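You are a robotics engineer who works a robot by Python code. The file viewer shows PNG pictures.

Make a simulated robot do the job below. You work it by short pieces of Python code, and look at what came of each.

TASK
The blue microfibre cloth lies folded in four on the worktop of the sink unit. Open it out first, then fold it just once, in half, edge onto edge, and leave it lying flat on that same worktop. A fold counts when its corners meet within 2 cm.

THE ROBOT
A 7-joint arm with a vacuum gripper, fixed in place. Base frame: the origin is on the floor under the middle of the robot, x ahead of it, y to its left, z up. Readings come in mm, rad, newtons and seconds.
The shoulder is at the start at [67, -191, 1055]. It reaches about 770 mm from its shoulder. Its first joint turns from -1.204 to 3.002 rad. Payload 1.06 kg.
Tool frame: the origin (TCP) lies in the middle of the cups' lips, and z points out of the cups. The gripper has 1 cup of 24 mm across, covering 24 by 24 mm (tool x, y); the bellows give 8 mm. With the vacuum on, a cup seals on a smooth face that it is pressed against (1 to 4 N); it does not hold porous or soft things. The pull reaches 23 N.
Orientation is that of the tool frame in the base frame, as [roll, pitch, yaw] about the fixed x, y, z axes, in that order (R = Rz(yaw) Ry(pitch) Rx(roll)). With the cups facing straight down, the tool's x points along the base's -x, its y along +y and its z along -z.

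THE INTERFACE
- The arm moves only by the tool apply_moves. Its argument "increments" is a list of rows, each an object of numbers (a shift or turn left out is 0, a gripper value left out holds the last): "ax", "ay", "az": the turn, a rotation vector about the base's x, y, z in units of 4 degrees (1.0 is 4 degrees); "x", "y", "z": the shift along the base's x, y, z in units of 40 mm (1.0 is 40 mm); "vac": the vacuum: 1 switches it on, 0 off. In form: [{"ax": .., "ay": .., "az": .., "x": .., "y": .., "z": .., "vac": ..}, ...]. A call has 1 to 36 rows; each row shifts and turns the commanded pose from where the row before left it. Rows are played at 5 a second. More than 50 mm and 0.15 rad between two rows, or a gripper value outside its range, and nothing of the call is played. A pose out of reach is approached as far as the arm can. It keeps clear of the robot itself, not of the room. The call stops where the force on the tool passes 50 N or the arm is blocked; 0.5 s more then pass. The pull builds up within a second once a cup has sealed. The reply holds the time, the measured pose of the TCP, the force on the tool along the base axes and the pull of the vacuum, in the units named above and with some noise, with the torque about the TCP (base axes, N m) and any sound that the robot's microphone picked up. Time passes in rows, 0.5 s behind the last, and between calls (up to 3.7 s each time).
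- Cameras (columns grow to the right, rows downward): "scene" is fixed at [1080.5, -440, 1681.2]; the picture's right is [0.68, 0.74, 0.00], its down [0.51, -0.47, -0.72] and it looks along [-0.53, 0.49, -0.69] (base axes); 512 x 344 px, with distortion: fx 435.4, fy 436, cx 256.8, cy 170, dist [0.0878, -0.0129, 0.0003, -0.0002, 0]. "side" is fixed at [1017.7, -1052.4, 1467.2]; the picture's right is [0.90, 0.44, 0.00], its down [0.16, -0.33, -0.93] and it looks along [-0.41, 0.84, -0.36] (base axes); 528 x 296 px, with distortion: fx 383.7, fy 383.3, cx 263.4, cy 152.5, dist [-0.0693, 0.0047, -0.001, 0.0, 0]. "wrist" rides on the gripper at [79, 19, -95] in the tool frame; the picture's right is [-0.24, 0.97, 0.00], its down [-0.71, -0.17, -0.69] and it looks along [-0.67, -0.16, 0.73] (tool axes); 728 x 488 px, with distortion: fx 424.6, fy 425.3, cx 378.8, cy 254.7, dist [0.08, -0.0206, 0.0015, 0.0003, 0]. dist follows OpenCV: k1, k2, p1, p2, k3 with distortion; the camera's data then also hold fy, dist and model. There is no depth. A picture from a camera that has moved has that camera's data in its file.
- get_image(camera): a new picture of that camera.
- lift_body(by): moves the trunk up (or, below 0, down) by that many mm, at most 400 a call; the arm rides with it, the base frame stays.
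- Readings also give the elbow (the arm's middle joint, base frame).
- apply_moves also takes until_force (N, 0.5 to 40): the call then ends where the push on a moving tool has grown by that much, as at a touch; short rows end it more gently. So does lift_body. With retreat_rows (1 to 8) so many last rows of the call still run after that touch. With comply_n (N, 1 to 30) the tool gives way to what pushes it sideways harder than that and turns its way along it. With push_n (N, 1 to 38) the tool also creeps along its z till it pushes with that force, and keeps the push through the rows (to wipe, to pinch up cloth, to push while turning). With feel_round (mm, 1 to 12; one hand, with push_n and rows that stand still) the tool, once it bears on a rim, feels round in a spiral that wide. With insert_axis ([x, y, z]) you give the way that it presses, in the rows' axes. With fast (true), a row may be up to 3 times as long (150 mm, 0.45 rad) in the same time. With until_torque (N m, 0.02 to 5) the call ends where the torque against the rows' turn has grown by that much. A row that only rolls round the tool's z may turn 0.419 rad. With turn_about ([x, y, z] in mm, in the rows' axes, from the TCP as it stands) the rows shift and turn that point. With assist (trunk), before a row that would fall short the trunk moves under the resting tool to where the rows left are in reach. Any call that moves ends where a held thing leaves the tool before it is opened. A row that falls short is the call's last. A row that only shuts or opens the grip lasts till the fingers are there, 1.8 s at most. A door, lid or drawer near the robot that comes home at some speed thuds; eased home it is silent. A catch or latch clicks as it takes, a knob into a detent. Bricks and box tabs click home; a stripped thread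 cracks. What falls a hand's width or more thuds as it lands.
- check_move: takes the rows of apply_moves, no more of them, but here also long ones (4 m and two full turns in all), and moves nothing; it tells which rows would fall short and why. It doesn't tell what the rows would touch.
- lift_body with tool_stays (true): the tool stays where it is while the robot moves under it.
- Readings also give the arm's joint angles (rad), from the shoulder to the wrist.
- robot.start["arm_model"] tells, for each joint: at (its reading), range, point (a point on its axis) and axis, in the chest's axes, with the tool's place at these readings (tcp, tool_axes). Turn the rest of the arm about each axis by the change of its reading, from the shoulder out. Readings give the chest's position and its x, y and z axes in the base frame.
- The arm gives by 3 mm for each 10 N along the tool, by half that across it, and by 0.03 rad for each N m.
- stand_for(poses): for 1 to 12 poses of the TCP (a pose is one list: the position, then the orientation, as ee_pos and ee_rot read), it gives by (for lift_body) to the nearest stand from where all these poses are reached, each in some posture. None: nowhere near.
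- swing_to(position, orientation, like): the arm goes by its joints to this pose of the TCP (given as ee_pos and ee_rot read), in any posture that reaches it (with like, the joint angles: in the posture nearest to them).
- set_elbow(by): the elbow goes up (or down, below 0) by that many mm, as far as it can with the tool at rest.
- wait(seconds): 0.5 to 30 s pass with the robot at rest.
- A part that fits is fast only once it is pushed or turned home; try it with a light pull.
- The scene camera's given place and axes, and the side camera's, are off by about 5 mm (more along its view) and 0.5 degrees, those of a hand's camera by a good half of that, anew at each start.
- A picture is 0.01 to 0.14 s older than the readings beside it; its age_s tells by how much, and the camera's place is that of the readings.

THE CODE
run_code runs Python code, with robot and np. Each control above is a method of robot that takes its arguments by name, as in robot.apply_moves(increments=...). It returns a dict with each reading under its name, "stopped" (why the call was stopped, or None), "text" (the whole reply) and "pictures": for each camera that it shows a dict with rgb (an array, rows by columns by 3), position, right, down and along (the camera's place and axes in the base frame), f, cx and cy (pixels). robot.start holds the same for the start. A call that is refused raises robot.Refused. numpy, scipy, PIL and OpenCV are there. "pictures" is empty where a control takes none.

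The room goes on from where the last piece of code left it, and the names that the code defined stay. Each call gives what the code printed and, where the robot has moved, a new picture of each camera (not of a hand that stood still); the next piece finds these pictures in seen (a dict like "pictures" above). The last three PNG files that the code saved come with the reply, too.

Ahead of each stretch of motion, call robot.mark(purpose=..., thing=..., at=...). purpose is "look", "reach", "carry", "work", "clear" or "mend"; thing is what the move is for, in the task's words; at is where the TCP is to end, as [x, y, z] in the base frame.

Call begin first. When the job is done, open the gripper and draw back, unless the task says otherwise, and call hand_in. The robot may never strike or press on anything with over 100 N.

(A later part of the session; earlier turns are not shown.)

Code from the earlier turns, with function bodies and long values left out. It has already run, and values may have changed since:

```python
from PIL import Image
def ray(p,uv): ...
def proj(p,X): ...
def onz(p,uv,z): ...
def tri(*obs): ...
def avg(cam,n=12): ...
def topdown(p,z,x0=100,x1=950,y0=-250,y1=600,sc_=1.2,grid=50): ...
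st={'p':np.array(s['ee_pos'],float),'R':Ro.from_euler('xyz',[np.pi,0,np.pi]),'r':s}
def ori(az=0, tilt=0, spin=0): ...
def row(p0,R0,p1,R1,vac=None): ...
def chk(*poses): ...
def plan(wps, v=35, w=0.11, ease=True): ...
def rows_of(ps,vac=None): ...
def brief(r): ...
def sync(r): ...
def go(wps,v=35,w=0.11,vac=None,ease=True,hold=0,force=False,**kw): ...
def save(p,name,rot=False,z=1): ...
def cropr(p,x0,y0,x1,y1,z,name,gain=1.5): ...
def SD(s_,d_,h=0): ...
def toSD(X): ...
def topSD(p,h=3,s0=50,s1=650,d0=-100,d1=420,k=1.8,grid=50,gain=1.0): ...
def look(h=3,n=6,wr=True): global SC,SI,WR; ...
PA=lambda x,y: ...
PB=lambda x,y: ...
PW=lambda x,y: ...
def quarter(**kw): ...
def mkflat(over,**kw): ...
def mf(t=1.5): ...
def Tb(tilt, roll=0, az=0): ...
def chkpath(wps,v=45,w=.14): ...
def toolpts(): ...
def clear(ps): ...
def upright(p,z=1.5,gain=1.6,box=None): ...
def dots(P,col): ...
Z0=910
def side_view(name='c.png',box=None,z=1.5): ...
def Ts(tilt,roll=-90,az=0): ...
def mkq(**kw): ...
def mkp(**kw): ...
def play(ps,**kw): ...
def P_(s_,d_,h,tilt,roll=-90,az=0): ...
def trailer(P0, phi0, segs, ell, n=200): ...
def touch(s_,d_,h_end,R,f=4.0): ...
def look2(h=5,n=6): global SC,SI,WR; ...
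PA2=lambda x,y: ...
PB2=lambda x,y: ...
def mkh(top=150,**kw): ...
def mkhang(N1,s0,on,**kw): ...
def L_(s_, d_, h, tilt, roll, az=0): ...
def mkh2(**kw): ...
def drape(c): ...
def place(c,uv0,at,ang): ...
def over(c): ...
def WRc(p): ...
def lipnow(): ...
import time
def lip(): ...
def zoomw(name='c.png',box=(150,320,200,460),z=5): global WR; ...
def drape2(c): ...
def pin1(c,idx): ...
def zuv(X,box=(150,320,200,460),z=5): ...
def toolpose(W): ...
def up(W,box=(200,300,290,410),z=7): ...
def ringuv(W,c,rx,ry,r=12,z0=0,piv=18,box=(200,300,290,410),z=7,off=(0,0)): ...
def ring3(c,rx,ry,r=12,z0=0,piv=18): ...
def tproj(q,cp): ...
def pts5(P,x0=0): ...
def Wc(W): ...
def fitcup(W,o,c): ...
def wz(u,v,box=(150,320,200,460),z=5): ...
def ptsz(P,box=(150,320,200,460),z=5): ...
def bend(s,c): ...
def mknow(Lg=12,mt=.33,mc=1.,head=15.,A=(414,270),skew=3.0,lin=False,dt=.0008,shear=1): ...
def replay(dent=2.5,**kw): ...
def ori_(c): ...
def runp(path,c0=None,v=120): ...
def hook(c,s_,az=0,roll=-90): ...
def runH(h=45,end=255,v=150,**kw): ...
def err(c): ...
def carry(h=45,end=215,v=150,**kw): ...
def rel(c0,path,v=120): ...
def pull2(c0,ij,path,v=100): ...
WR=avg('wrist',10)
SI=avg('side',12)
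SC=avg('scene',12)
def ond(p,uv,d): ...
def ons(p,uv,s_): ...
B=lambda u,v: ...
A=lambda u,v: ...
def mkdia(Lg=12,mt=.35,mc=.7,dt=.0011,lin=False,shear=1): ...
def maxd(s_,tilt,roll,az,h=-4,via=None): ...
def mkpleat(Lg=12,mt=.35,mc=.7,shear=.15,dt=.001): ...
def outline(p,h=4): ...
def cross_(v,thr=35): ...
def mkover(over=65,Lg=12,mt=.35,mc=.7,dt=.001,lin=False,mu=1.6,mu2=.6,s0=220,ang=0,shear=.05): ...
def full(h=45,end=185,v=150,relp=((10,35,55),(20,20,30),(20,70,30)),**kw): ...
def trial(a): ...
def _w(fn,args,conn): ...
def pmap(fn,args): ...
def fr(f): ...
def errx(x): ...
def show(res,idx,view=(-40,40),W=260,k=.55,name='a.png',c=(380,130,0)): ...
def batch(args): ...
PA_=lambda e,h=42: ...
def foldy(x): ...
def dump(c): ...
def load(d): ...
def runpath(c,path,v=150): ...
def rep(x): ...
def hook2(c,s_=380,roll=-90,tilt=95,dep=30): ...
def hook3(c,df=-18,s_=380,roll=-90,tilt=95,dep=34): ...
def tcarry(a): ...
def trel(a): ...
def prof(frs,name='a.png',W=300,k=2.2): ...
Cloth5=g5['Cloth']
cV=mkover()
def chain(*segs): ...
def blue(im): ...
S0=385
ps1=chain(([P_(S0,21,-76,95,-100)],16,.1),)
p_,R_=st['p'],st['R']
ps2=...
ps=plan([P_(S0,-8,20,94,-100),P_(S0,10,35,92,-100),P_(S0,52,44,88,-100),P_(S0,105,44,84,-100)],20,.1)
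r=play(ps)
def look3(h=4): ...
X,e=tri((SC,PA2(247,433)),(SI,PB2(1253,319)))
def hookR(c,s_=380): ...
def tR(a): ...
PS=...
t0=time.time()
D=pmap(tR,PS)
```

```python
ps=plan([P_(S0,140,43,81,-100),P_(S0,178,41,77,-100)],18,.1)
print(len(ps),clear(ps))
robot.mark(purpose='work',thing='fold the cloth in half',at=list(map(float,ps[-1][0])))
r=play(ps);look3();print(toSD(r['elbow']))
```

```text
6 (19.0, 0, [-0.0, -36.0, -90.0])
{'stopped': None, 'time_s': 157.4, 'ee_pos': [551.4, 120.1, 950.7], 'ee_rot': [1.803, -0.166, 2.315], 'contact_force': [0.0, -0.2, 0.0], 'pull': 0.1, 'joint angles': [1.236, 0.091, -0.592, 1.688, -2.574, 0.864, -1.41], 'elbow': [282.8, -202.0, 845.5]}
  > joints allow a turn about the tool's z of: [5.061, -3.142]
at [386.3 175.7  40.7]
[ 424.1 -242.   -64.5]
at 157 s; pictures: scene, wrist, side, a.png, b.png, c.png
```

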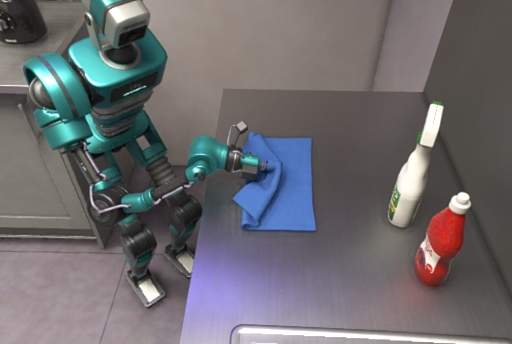

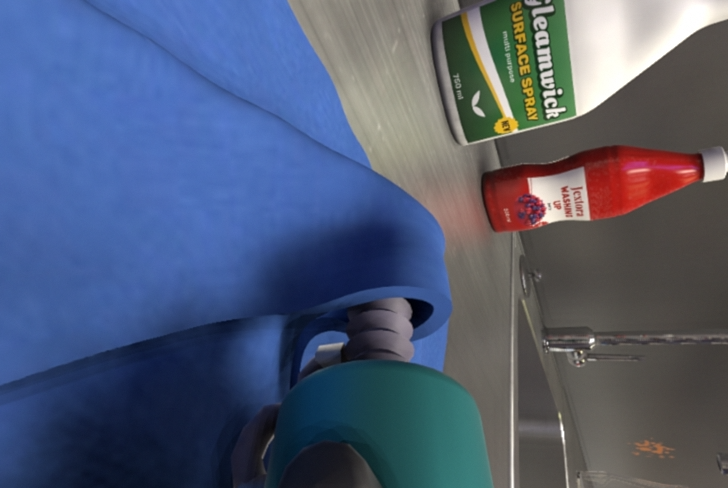

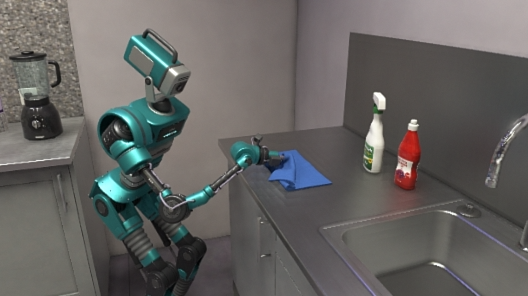

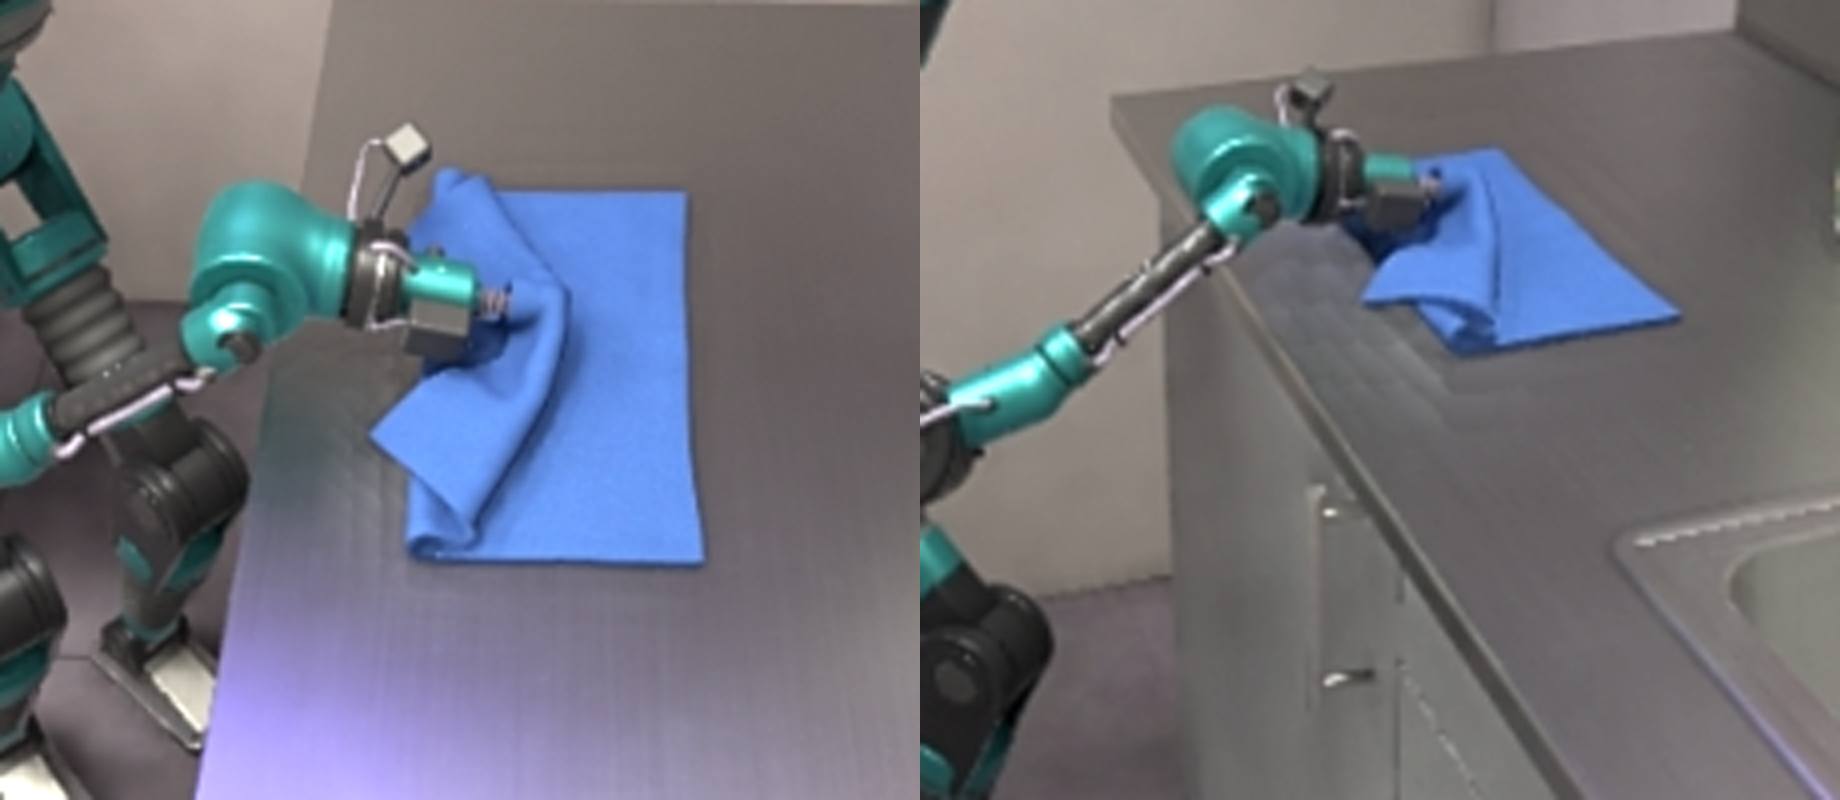

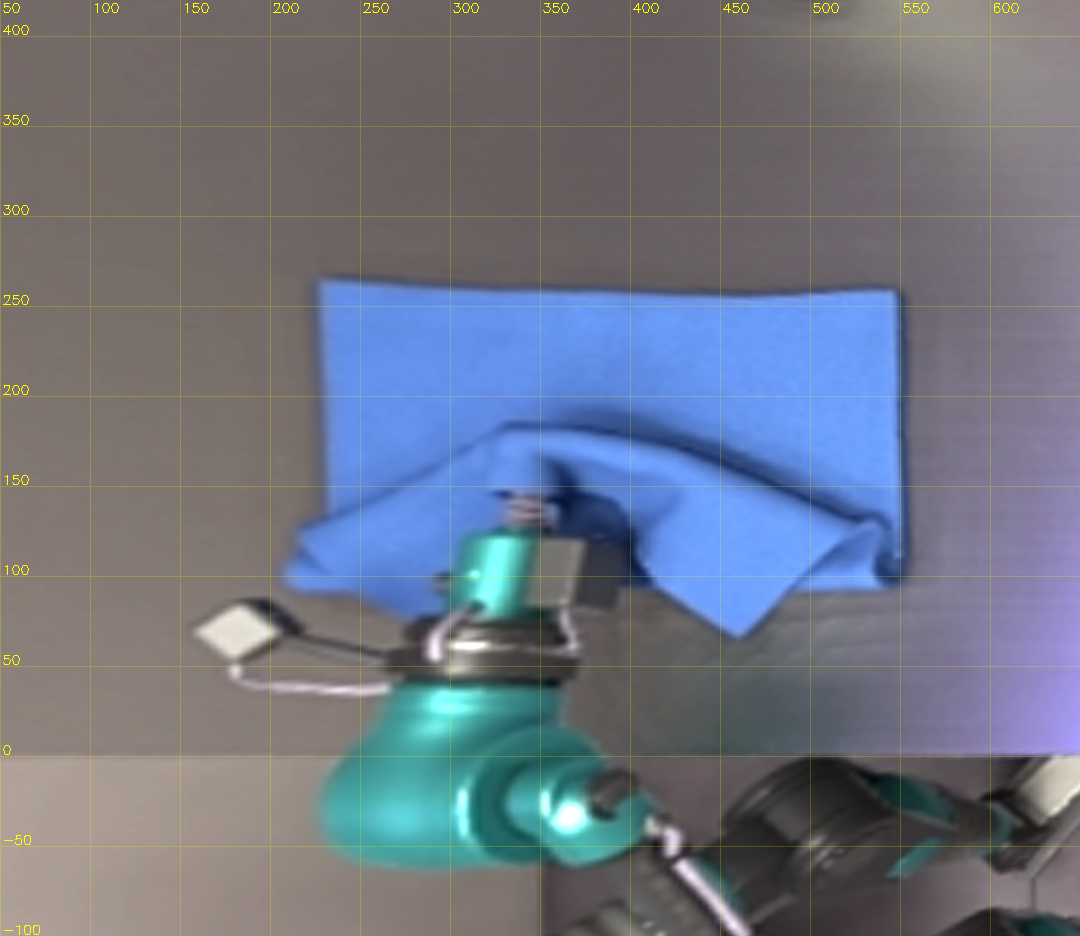

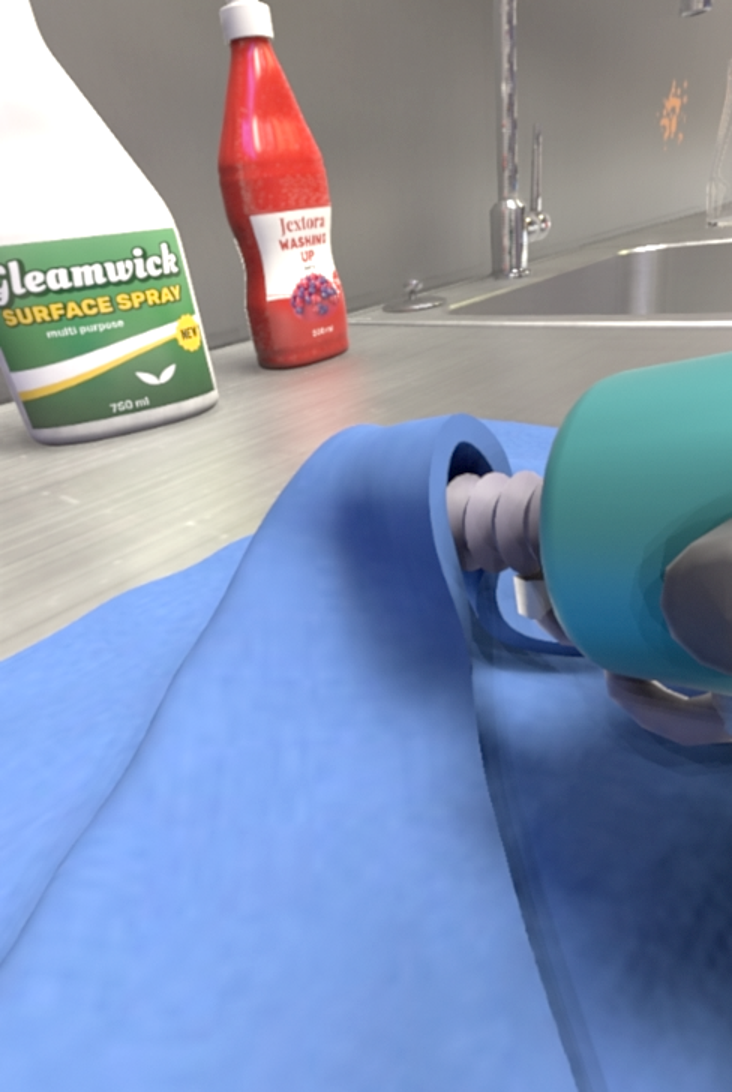

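```python
import inspect
look3(8)
```

```text
at 157 s; pictures: a.png, b.png, c.png
```

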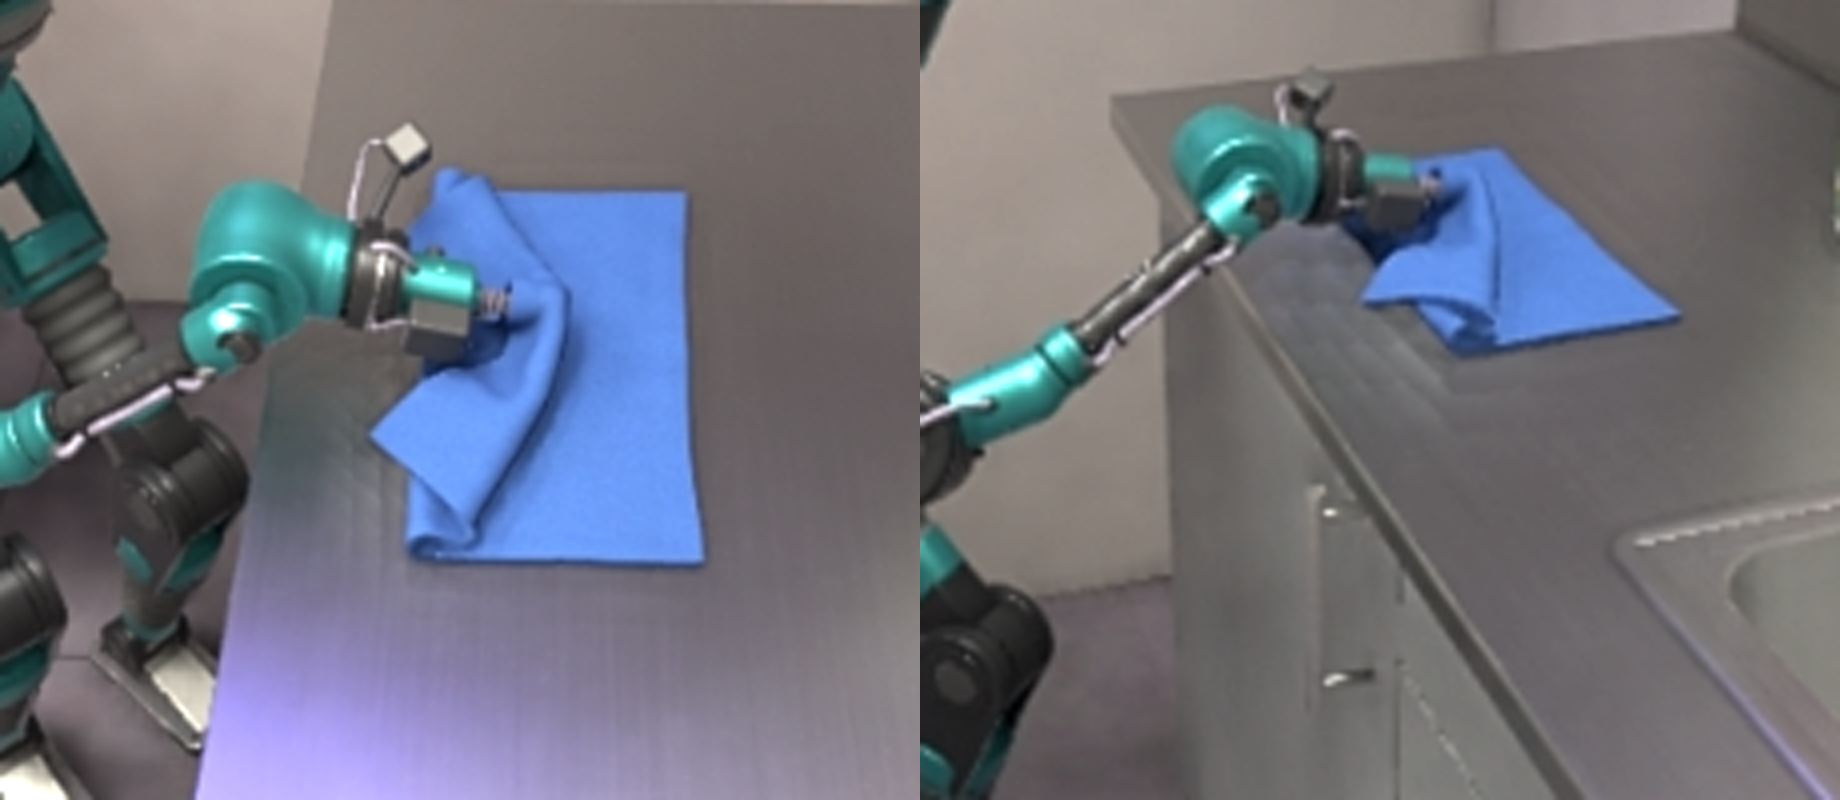

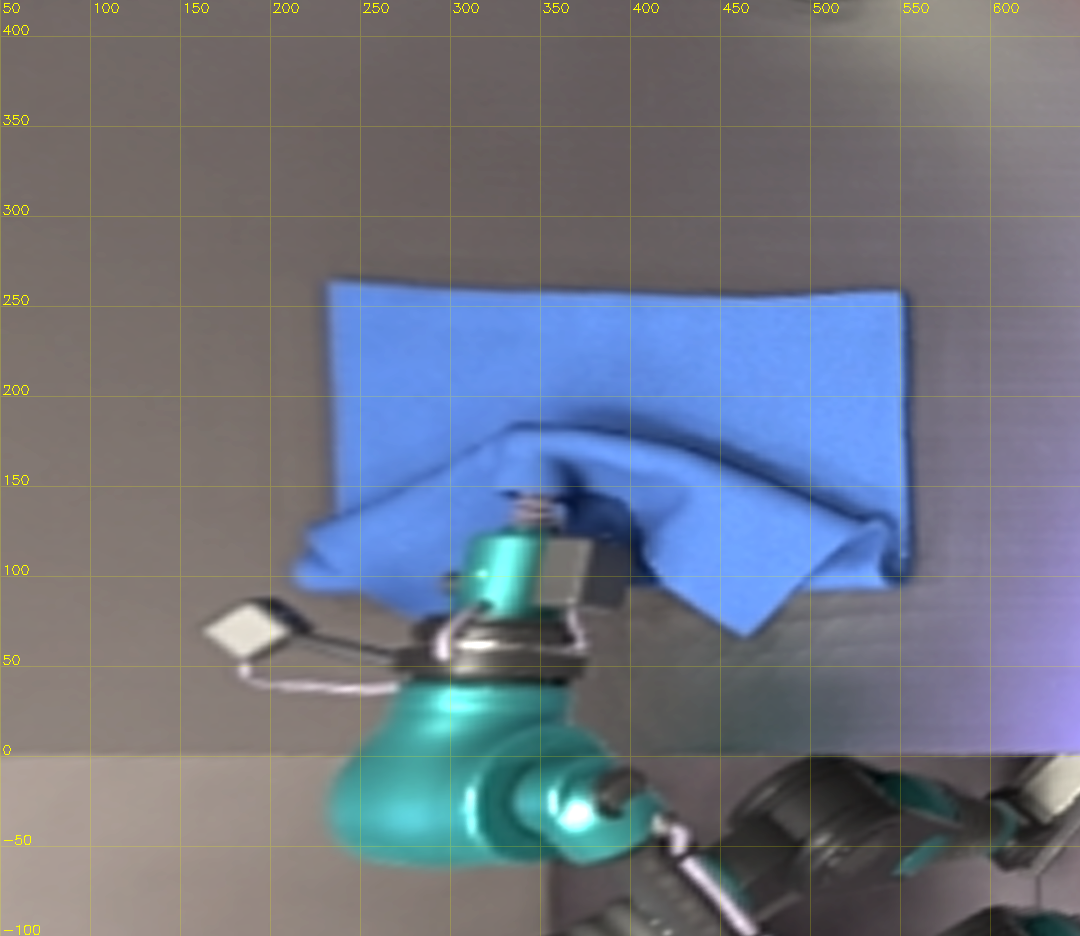

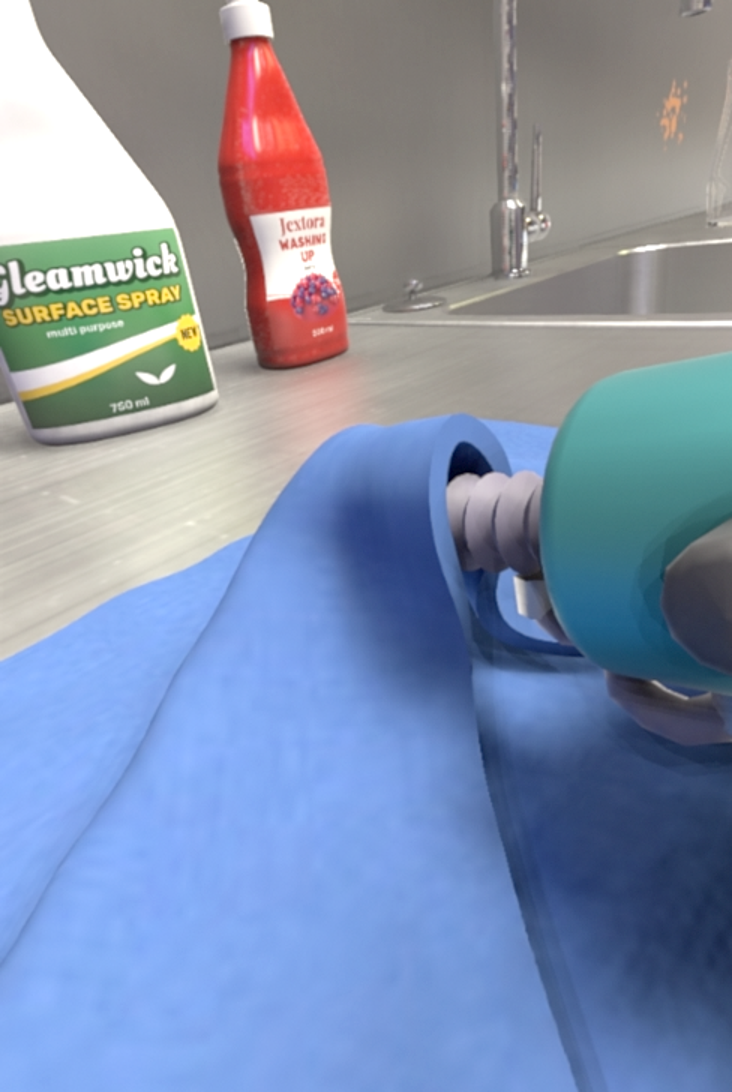

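```python
robot.mark(purpose="work",thing="blue microfibre cloth",at=SD(387,191,41).round().tolist())
ps=plan([P_(387,191,41,73,-100)],v=7)
print(clear(ps),len(ps))
r=play(ps); print(toSD(r['elbow']) if 'elbow' in r else r.keys())
look3(8)
```

```text
(25.4, 0, [0.0, -29.0, -50.0]) 3
{'stopped': None, 'time_s': 158.5, 'ee_pos': [559.8, 129.2, 951.2], 'ee_rot': [1.874, -0.169, 2.302], 'contact_force': [0.6, 0.2, -0.8], 'pull': 0.0, 'joint angles': [1.299, 0.058, -0.597, 1.614, -2.564, 0.932, -1.405], 'elbow': [298.1, -193.6, 857.7]}
  > joints allow a turn about the tool's z of: [4.887, -3.491]
at [385.8 188.1  41.2]
[ 429.  -225.2  -52.3]
at 158 s; pictures: scene, wrist, side, a.png, b.png, c.png
```

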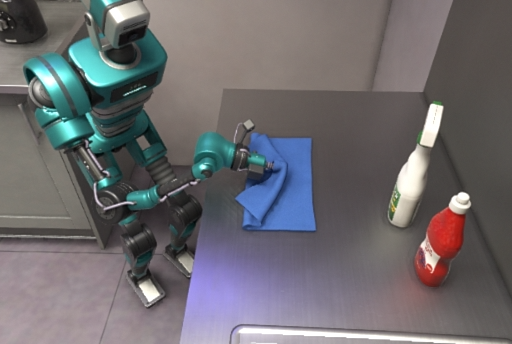

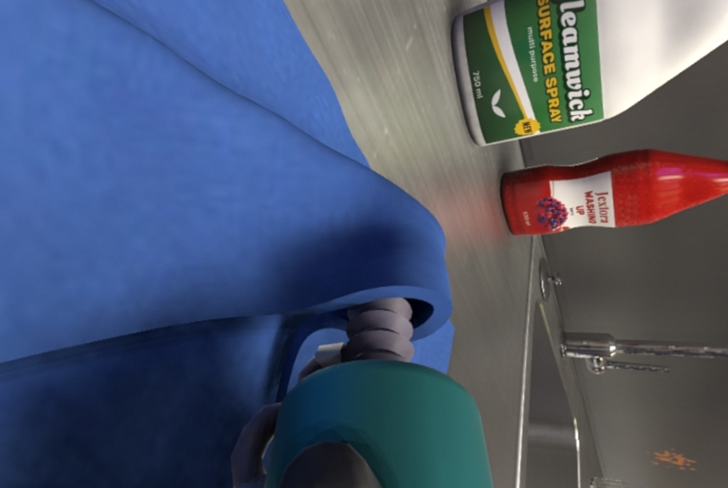

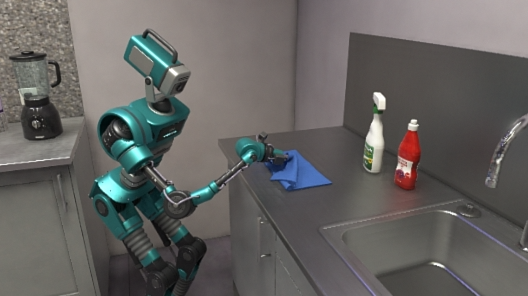

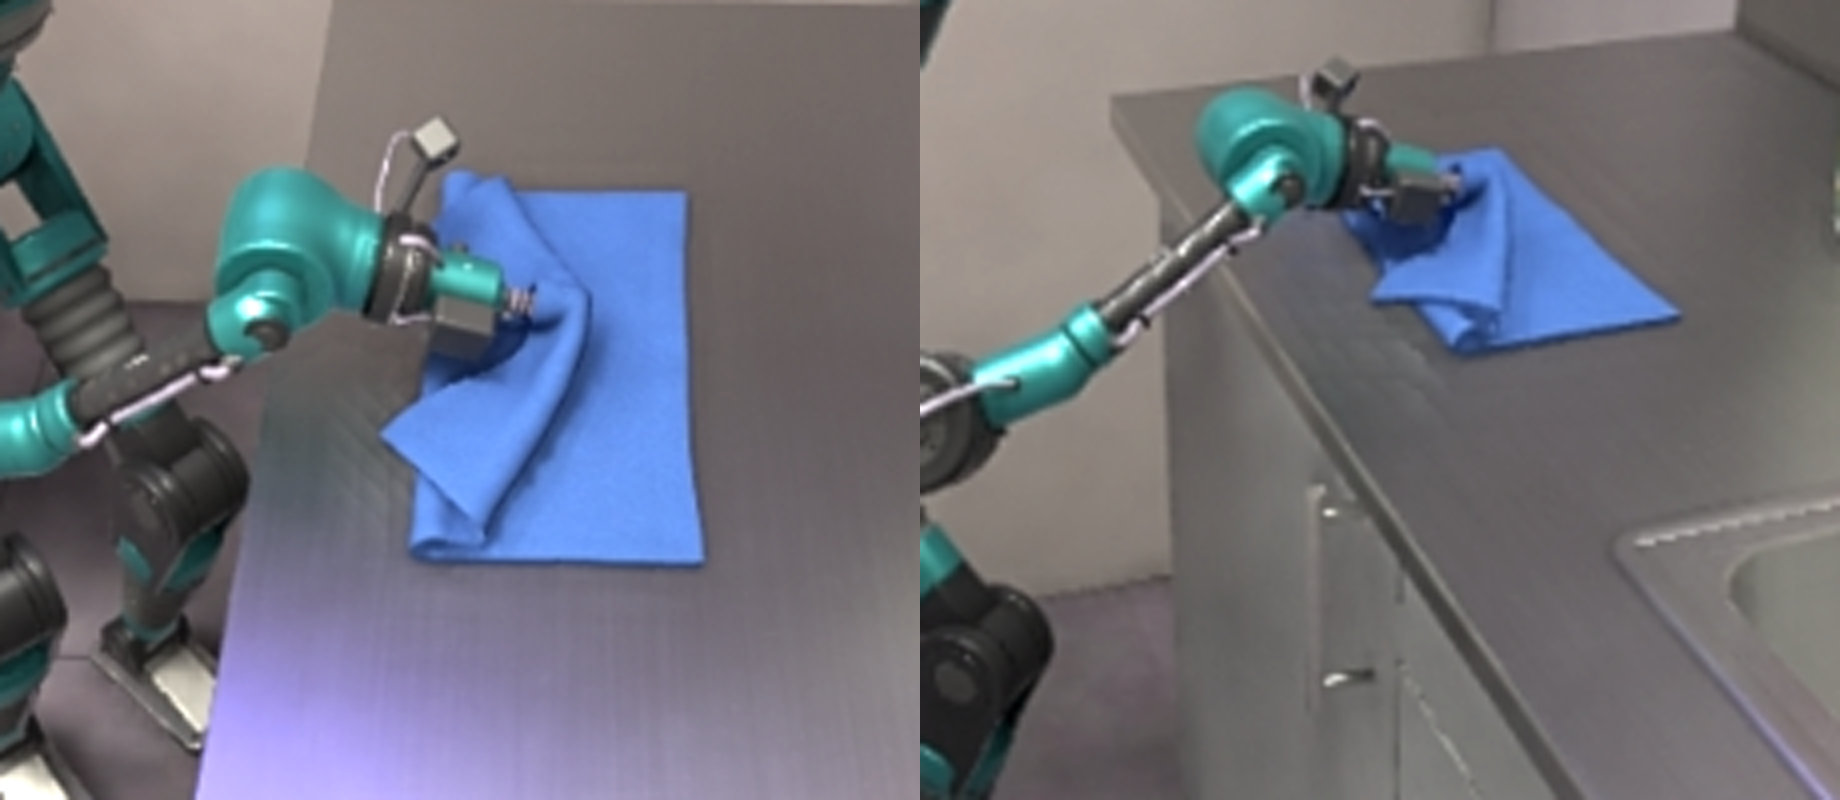

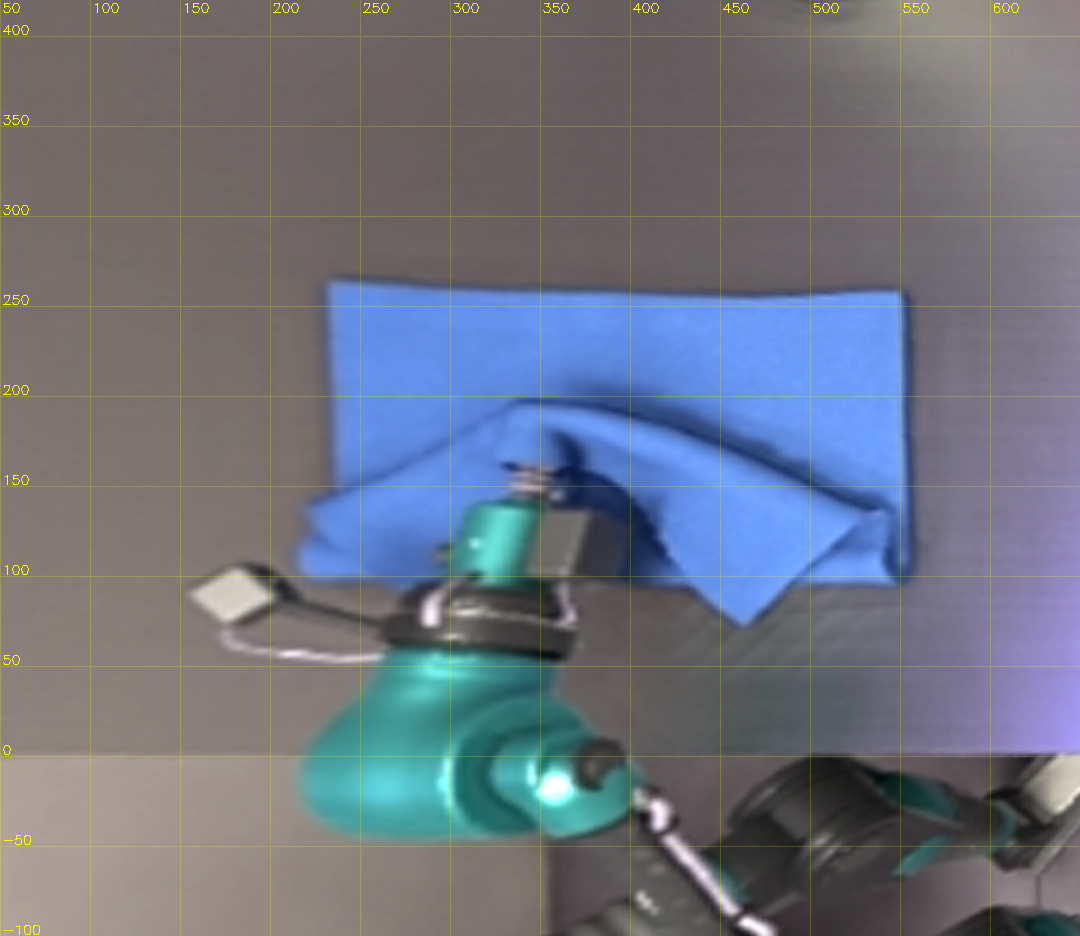

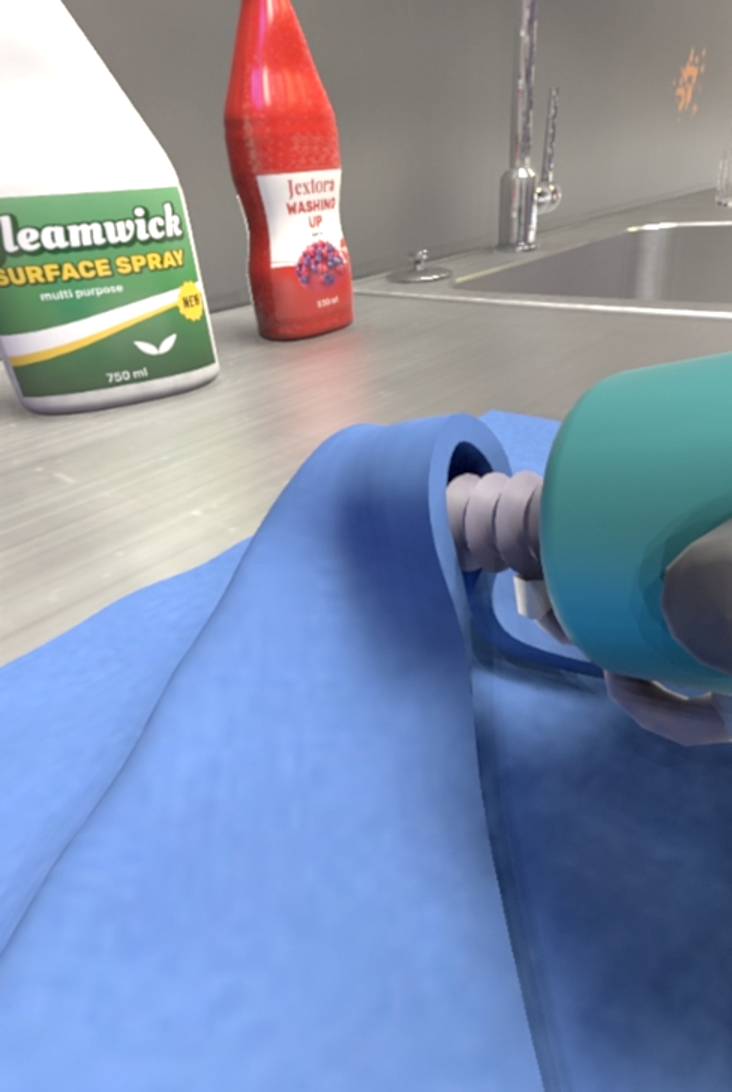

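```python
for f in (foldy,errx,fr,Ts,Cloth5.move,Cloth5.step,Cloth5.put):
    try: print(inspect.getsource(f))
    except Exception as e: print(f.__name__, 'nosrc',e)
for d_ in D: print({k:(round(v,3) if isinstance(v,float) else v) for k,v in d_.items() if k in('mt','mc','mu','mu2','Lg','shear','lin','dt','p')}, rep(d_['x']))
import time
```

```text
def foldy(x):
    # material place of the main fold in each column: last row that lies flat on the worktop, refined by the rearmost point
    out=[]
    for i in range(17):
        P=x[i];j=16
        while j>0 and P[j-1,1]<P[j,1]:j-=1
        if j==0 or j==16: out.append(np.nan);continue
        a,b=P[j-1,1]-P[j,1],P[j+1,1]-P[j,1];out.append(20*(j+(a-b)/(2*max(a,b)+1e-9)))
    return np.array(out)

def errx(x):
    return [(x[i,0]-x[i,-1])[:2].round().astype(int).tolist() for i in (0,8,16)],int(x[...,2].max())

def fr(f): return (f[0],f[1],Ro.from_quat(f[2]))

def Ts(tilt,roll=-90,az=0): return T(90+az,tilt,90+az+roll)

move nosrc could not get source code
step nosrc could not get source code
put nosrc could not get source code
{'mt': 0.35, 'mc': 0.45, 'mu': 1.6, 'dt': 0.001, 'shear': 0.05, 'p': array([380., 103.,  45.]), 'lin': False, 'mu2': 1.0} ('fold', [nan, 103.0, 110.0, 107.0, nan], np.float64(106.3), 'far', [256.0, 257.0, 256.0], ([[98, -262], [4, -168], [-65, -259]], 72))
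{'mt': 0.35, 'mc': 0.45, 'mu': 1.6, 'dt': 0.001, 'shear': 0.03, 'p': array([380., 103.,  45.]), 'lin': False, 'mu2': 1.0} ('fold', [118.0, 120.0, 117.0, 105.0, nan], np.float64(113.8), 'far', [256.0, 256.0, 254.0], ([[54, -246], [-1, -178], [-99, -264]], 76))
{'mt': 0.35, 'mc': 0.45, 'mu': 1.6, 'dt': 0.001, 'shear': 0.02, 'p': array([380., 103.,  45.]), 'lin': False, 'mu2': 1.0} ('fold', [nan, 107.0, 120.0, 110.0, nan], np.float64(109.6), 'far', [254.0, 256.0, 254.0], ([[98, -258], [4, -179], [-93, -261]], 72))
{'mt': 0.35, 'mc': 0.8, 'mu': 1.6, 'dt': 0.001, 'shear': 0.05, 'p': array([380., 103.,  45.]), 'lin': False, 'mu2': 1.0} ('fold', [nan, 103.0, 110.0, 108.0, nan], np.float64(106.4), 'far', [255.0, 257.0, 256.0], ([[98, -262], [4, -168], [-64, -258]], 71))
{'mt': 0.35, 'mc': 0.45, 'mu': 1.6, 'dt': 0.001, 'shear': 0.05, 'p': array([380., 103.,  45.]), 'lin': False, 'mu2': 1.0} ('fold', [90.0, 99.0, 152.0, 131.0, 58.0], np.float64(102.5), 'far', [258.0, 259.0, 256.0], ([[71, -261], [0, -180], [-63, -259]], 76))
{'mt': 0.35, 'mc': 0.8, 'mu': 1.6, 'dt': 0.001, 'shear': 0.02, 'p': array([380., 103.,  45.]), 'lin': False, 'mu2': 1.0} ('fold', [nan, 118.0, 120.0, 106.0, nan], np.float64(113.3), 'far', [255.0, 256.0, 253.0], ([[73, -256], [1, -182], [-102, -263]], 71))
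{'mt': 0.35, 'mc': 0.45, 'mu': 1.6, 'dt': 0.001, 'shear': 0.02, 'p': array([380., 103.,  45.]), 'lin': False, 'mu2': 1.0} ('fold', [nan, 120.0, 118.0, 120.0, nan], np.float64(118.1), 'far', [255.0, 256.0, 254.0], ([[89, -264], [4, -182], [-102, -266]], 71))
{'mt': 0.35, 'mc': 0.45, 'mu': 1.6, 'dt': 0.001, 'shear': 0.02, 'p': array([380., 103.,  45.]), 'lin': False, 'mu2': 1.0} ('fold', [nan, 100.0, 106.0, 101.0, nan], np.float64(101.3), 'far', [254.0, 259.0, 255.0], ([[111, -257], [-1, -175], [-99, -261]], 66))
at 158 s; pictures: none, as the robot has not moved
```

```python
def rear(x):
    out=[]
    for i in (0,4,8,12,16):
        P=x[i];j=16
        while j>0 and P[j-1,1]<P[j,1]:j-=1
        out.append(round(float(P[-1,1]-P[j,1])))
    return out
def mv(c,s_,d_,h,t,v=80,az=0,roll=-100,**k): c.move([s_,d_,h],Ts(t,roll,az),v=v,**k)
def f1(k):
    c=load(D[k])
    for q in ((140,43,81),(178,41,77),(190,41,73)): mv(c,380,*q)
    c.move(t=.3);return dump(c)
t0=time.time();E=pmap(f1,[0,6,2,1]);print(time.time()-t0)
for d_ in E: print(rep(d_['x']),rear(d_['x']))
Image.fromarray(np.hstack([cV.draw(fr(d_['frames'][-1]),(-40,40),W=400,c=(380,150,0),k=.9) for d_ in E])).save('a.png')
```

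```text
10.847180366516113
('fold', [157.0, 156.0, 155.0, 154.0, 153.0], np.float64(154.9), 'far', [260.0, 259.0, 259.0], ([[21, -122], [2, -84], [-22, -133]], 60)) [160, 160, 160, 160, 160]
('fold', [159.0, 159.0, 159.0, 160.0, 159.0], np.float64(159.4), 'far', [259.0, 259.0, 258.0], ([[19, -123], [-5, -93], [-79, -183]], 69)) [160, 160, 160, 160, 160]
('fold', [156.0, 156.0, 157.0, 156.0, 155.0], np.float64(156.1), 'far', [260.0, 259.0, 260.0], ([[43, -149], [2, -92], [-29, -135]], 66)) [160, 160, 160, 160, 160]
('fold', [160.0, 160.0, 160.0, 160.0, 160.0], np.float64(159.7), 'far', [259.0, 259.0, 260.0], ([[22, -125], [-2, -91], [-36, -148]], 67)) [160, 160, 160, 160, 160]
at 158 s; pictures: a.png
```

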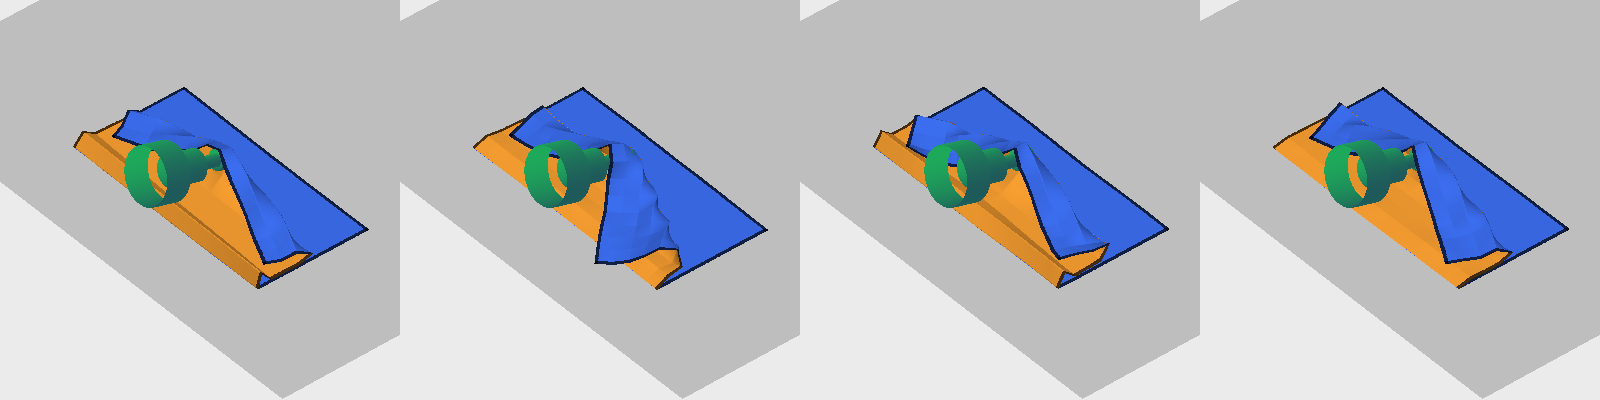

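```python
def f2(a):
    k,path=a;c=load(E[k]);c.snap()
    for q in path: mv(c,*q)
    c.move(t=.5);return dump(c)
A1=[(380,203,39,70),(380,208,32,58),(380,213,22,35),(380,215,16,14),(380,215,35,14),(380,215,70,14)]
A2=[(380,200,44,66),(380,208,48,50),(380,216,48,30),(380,222,40,14),(380,222,80,14)]
t0=time.time();F=pmap(f2,[(1,A1),(1,A2),(2,A1),(2,A2)]);print(time.time()-t0)
for d_ in F: print(rep(d_['x']),rear(d_['x']),len(d_['frames']))
Image.fromarray(np.vstack([np.hstack([cV.draw(fr(d_['frames'][i]),(-40,40),W=300,c=(380,170,0),k=.7) for i in (0,2,3,4,5,-1)]) for d_ in F])).save('a.png')
for t in (12,15,18):
    for dd in (215,220): print(t,dd,chkpath([P_(387,208,32,58,-100),P_(387,dd,16,t,-100),P_(387,dd,70,t,-100)])[:200])
```

```text
26.025874376296997
('fold', [180.0, 173.0, 165.0, 169.0, 169.0], np.float64(170.5), 'far', [260.0, 260.0, 260.0], ([[41, 35], [-9, -35], [-70, -119]], 92)) [140, 140, 149, 142, 141] 8
('fold', [182.0, 178.0, 171.0, 177.0, 186.0], np.float64(177.5), 'far', [260.0, 259.0, 259.0], ([[41, -73], [2, -34], [-50, 43]], 101)) [136, 140, 140, 140, 128] 7
('fold', [163.0, 161.0, 163.0, 161.0, 163.0], np.float64(161.9), 'far', [261.0, 262.0, 261.0], ([[28, -73], [-1, -44], [-29, -73]], 94)) [153, 158, 151, 159, 152] 8
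('fold', [182.0, 179.0, 173.0, 179.0, 183.0], np.float64(179.1), 'far', [262.0, 261.0, 261.0], ([[40, -73], [0, -36], [-43, -71]], 105)) [136, 140, 140, 140, 134] 7
12 215 every row is in reach
12 220 would fall short: row 3 (row 3: joint 2 at its end (1 is at the shoulder); short by 28.0 mm and 0.0 rad; another posture of the arm reaches the last pose; with assist the robot looks for a place from 
15 215 every row is in reach
15 220 every row is in reach
18 215 every row is in reach
18 220 every row is in reach
at 158 s; pictures: scene, wrist, side, a.png
```

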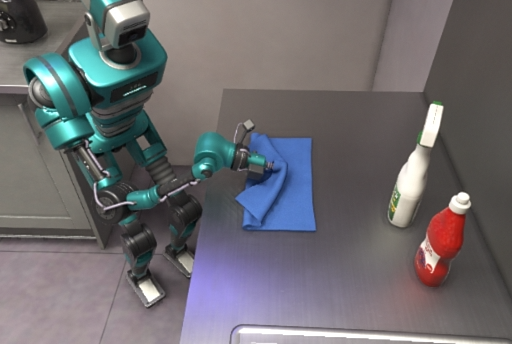

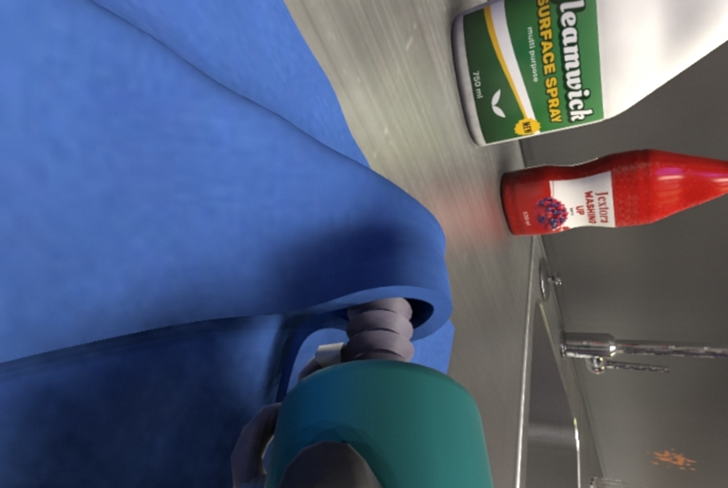

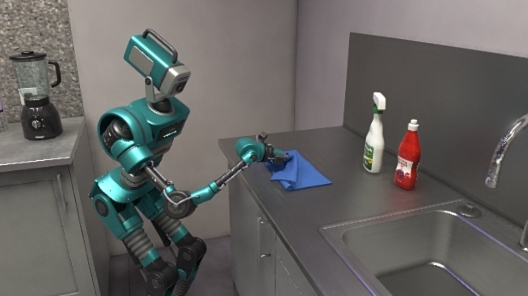

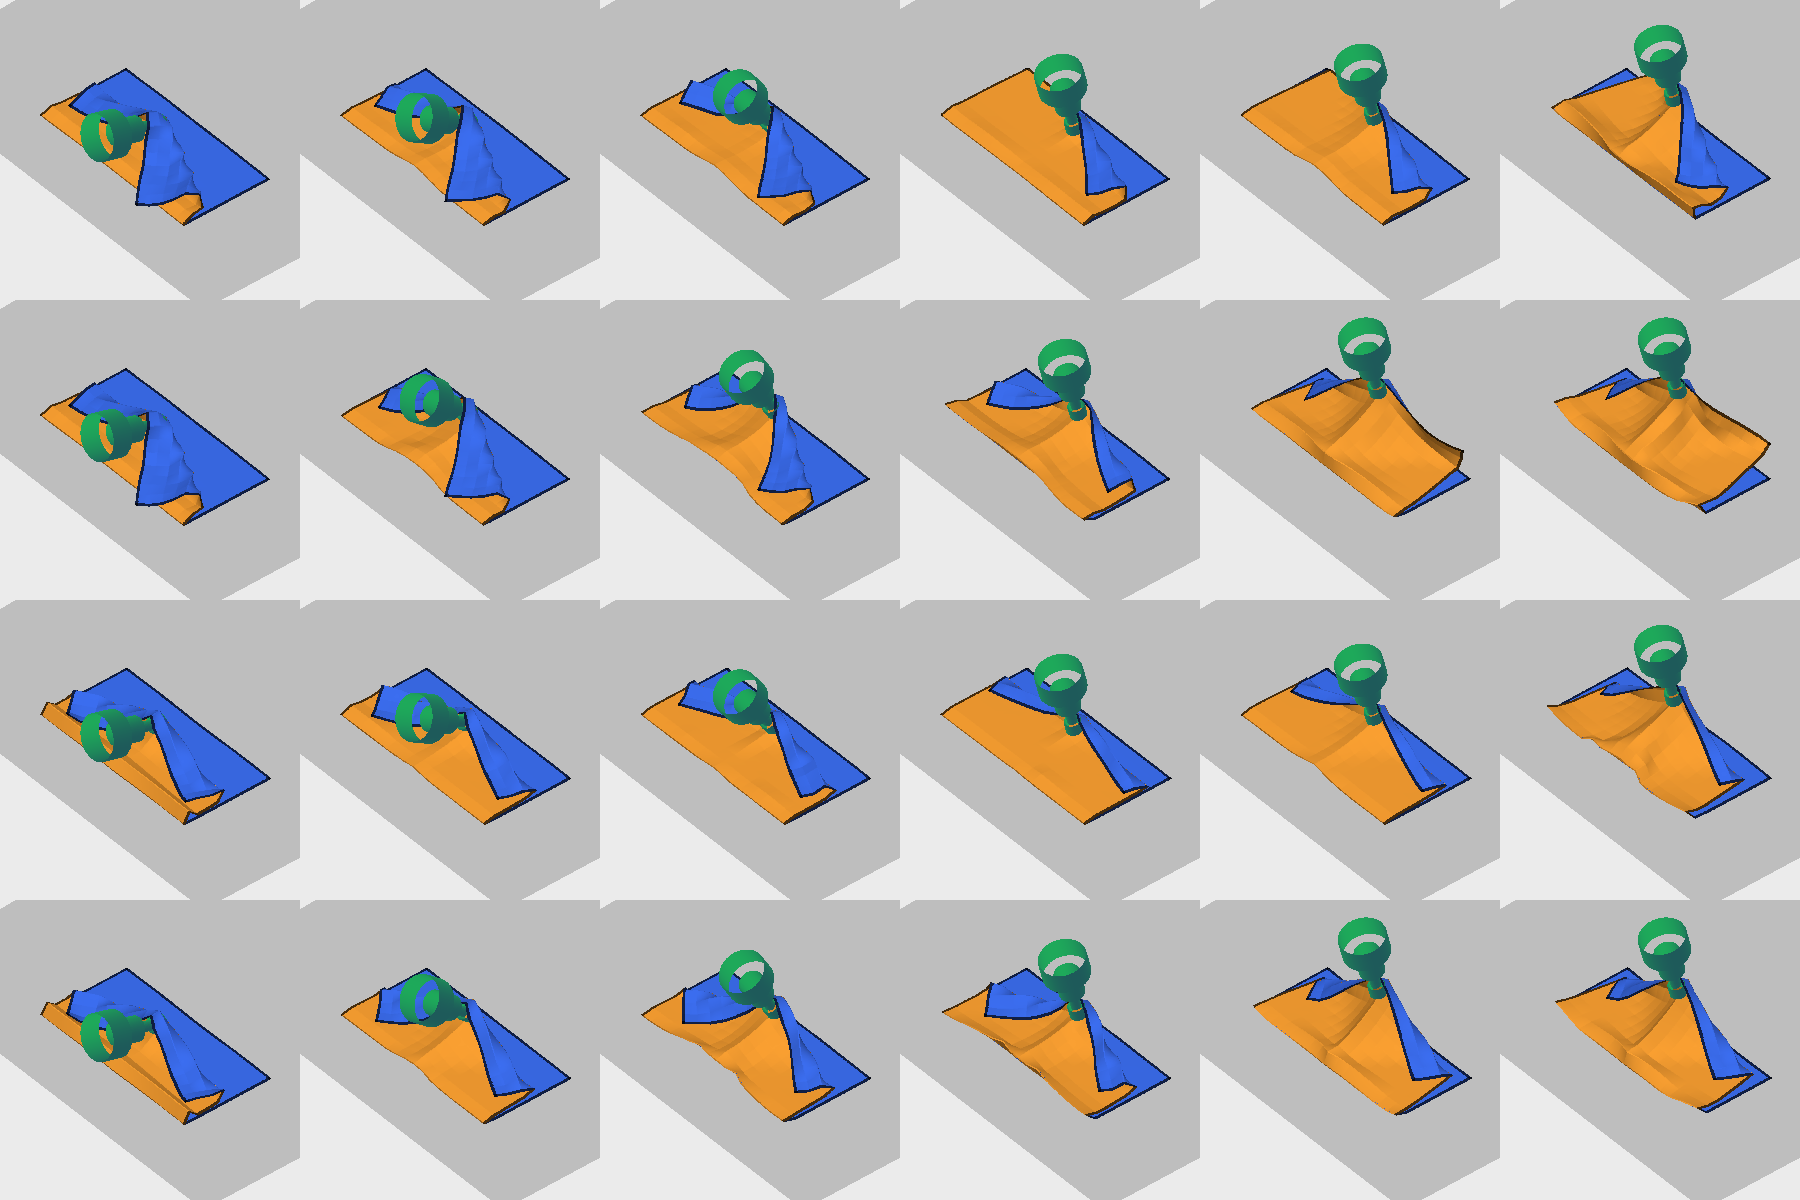

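```python
robot.mark(purpose="work",thing="blue microfibre cloth",at=SD(387,210,27).round().tolist())
ps=plan([P_(387,201,37,64,-100),P_(387,210,27,45,-100)],v=8,w=.07)
print(clear(ps),len(ps))
r=play(ps); print(toSD(r['elbow']))
look3(8)
```

```text
(18.6, 7, [-0.0, -12.0, 0.0]) 8
{'stopped': None, 'time_s': 160.5, 'ee_pos': [573.4, 142.9, 939.3], 'ee_rot': [2.369, -0.122, 2.232], 'contact_force': [0.5, -0.5, -1.0], 'pull': 0.1, 'joint angles': [1.574, -0.08, -0.627, 1.283, -2.522, 1.386, -1.401], 'elbow': [340.2, -149.1, 929.9]}
  > joints allow a turn about the tool's z of: [4.538, -1.92]
at [385.7 207.4  29.3]
[ 427.3 -164.    19.9]
at 161 s; pictures: scene, wrist, side, a.png, b.png, c.png
```

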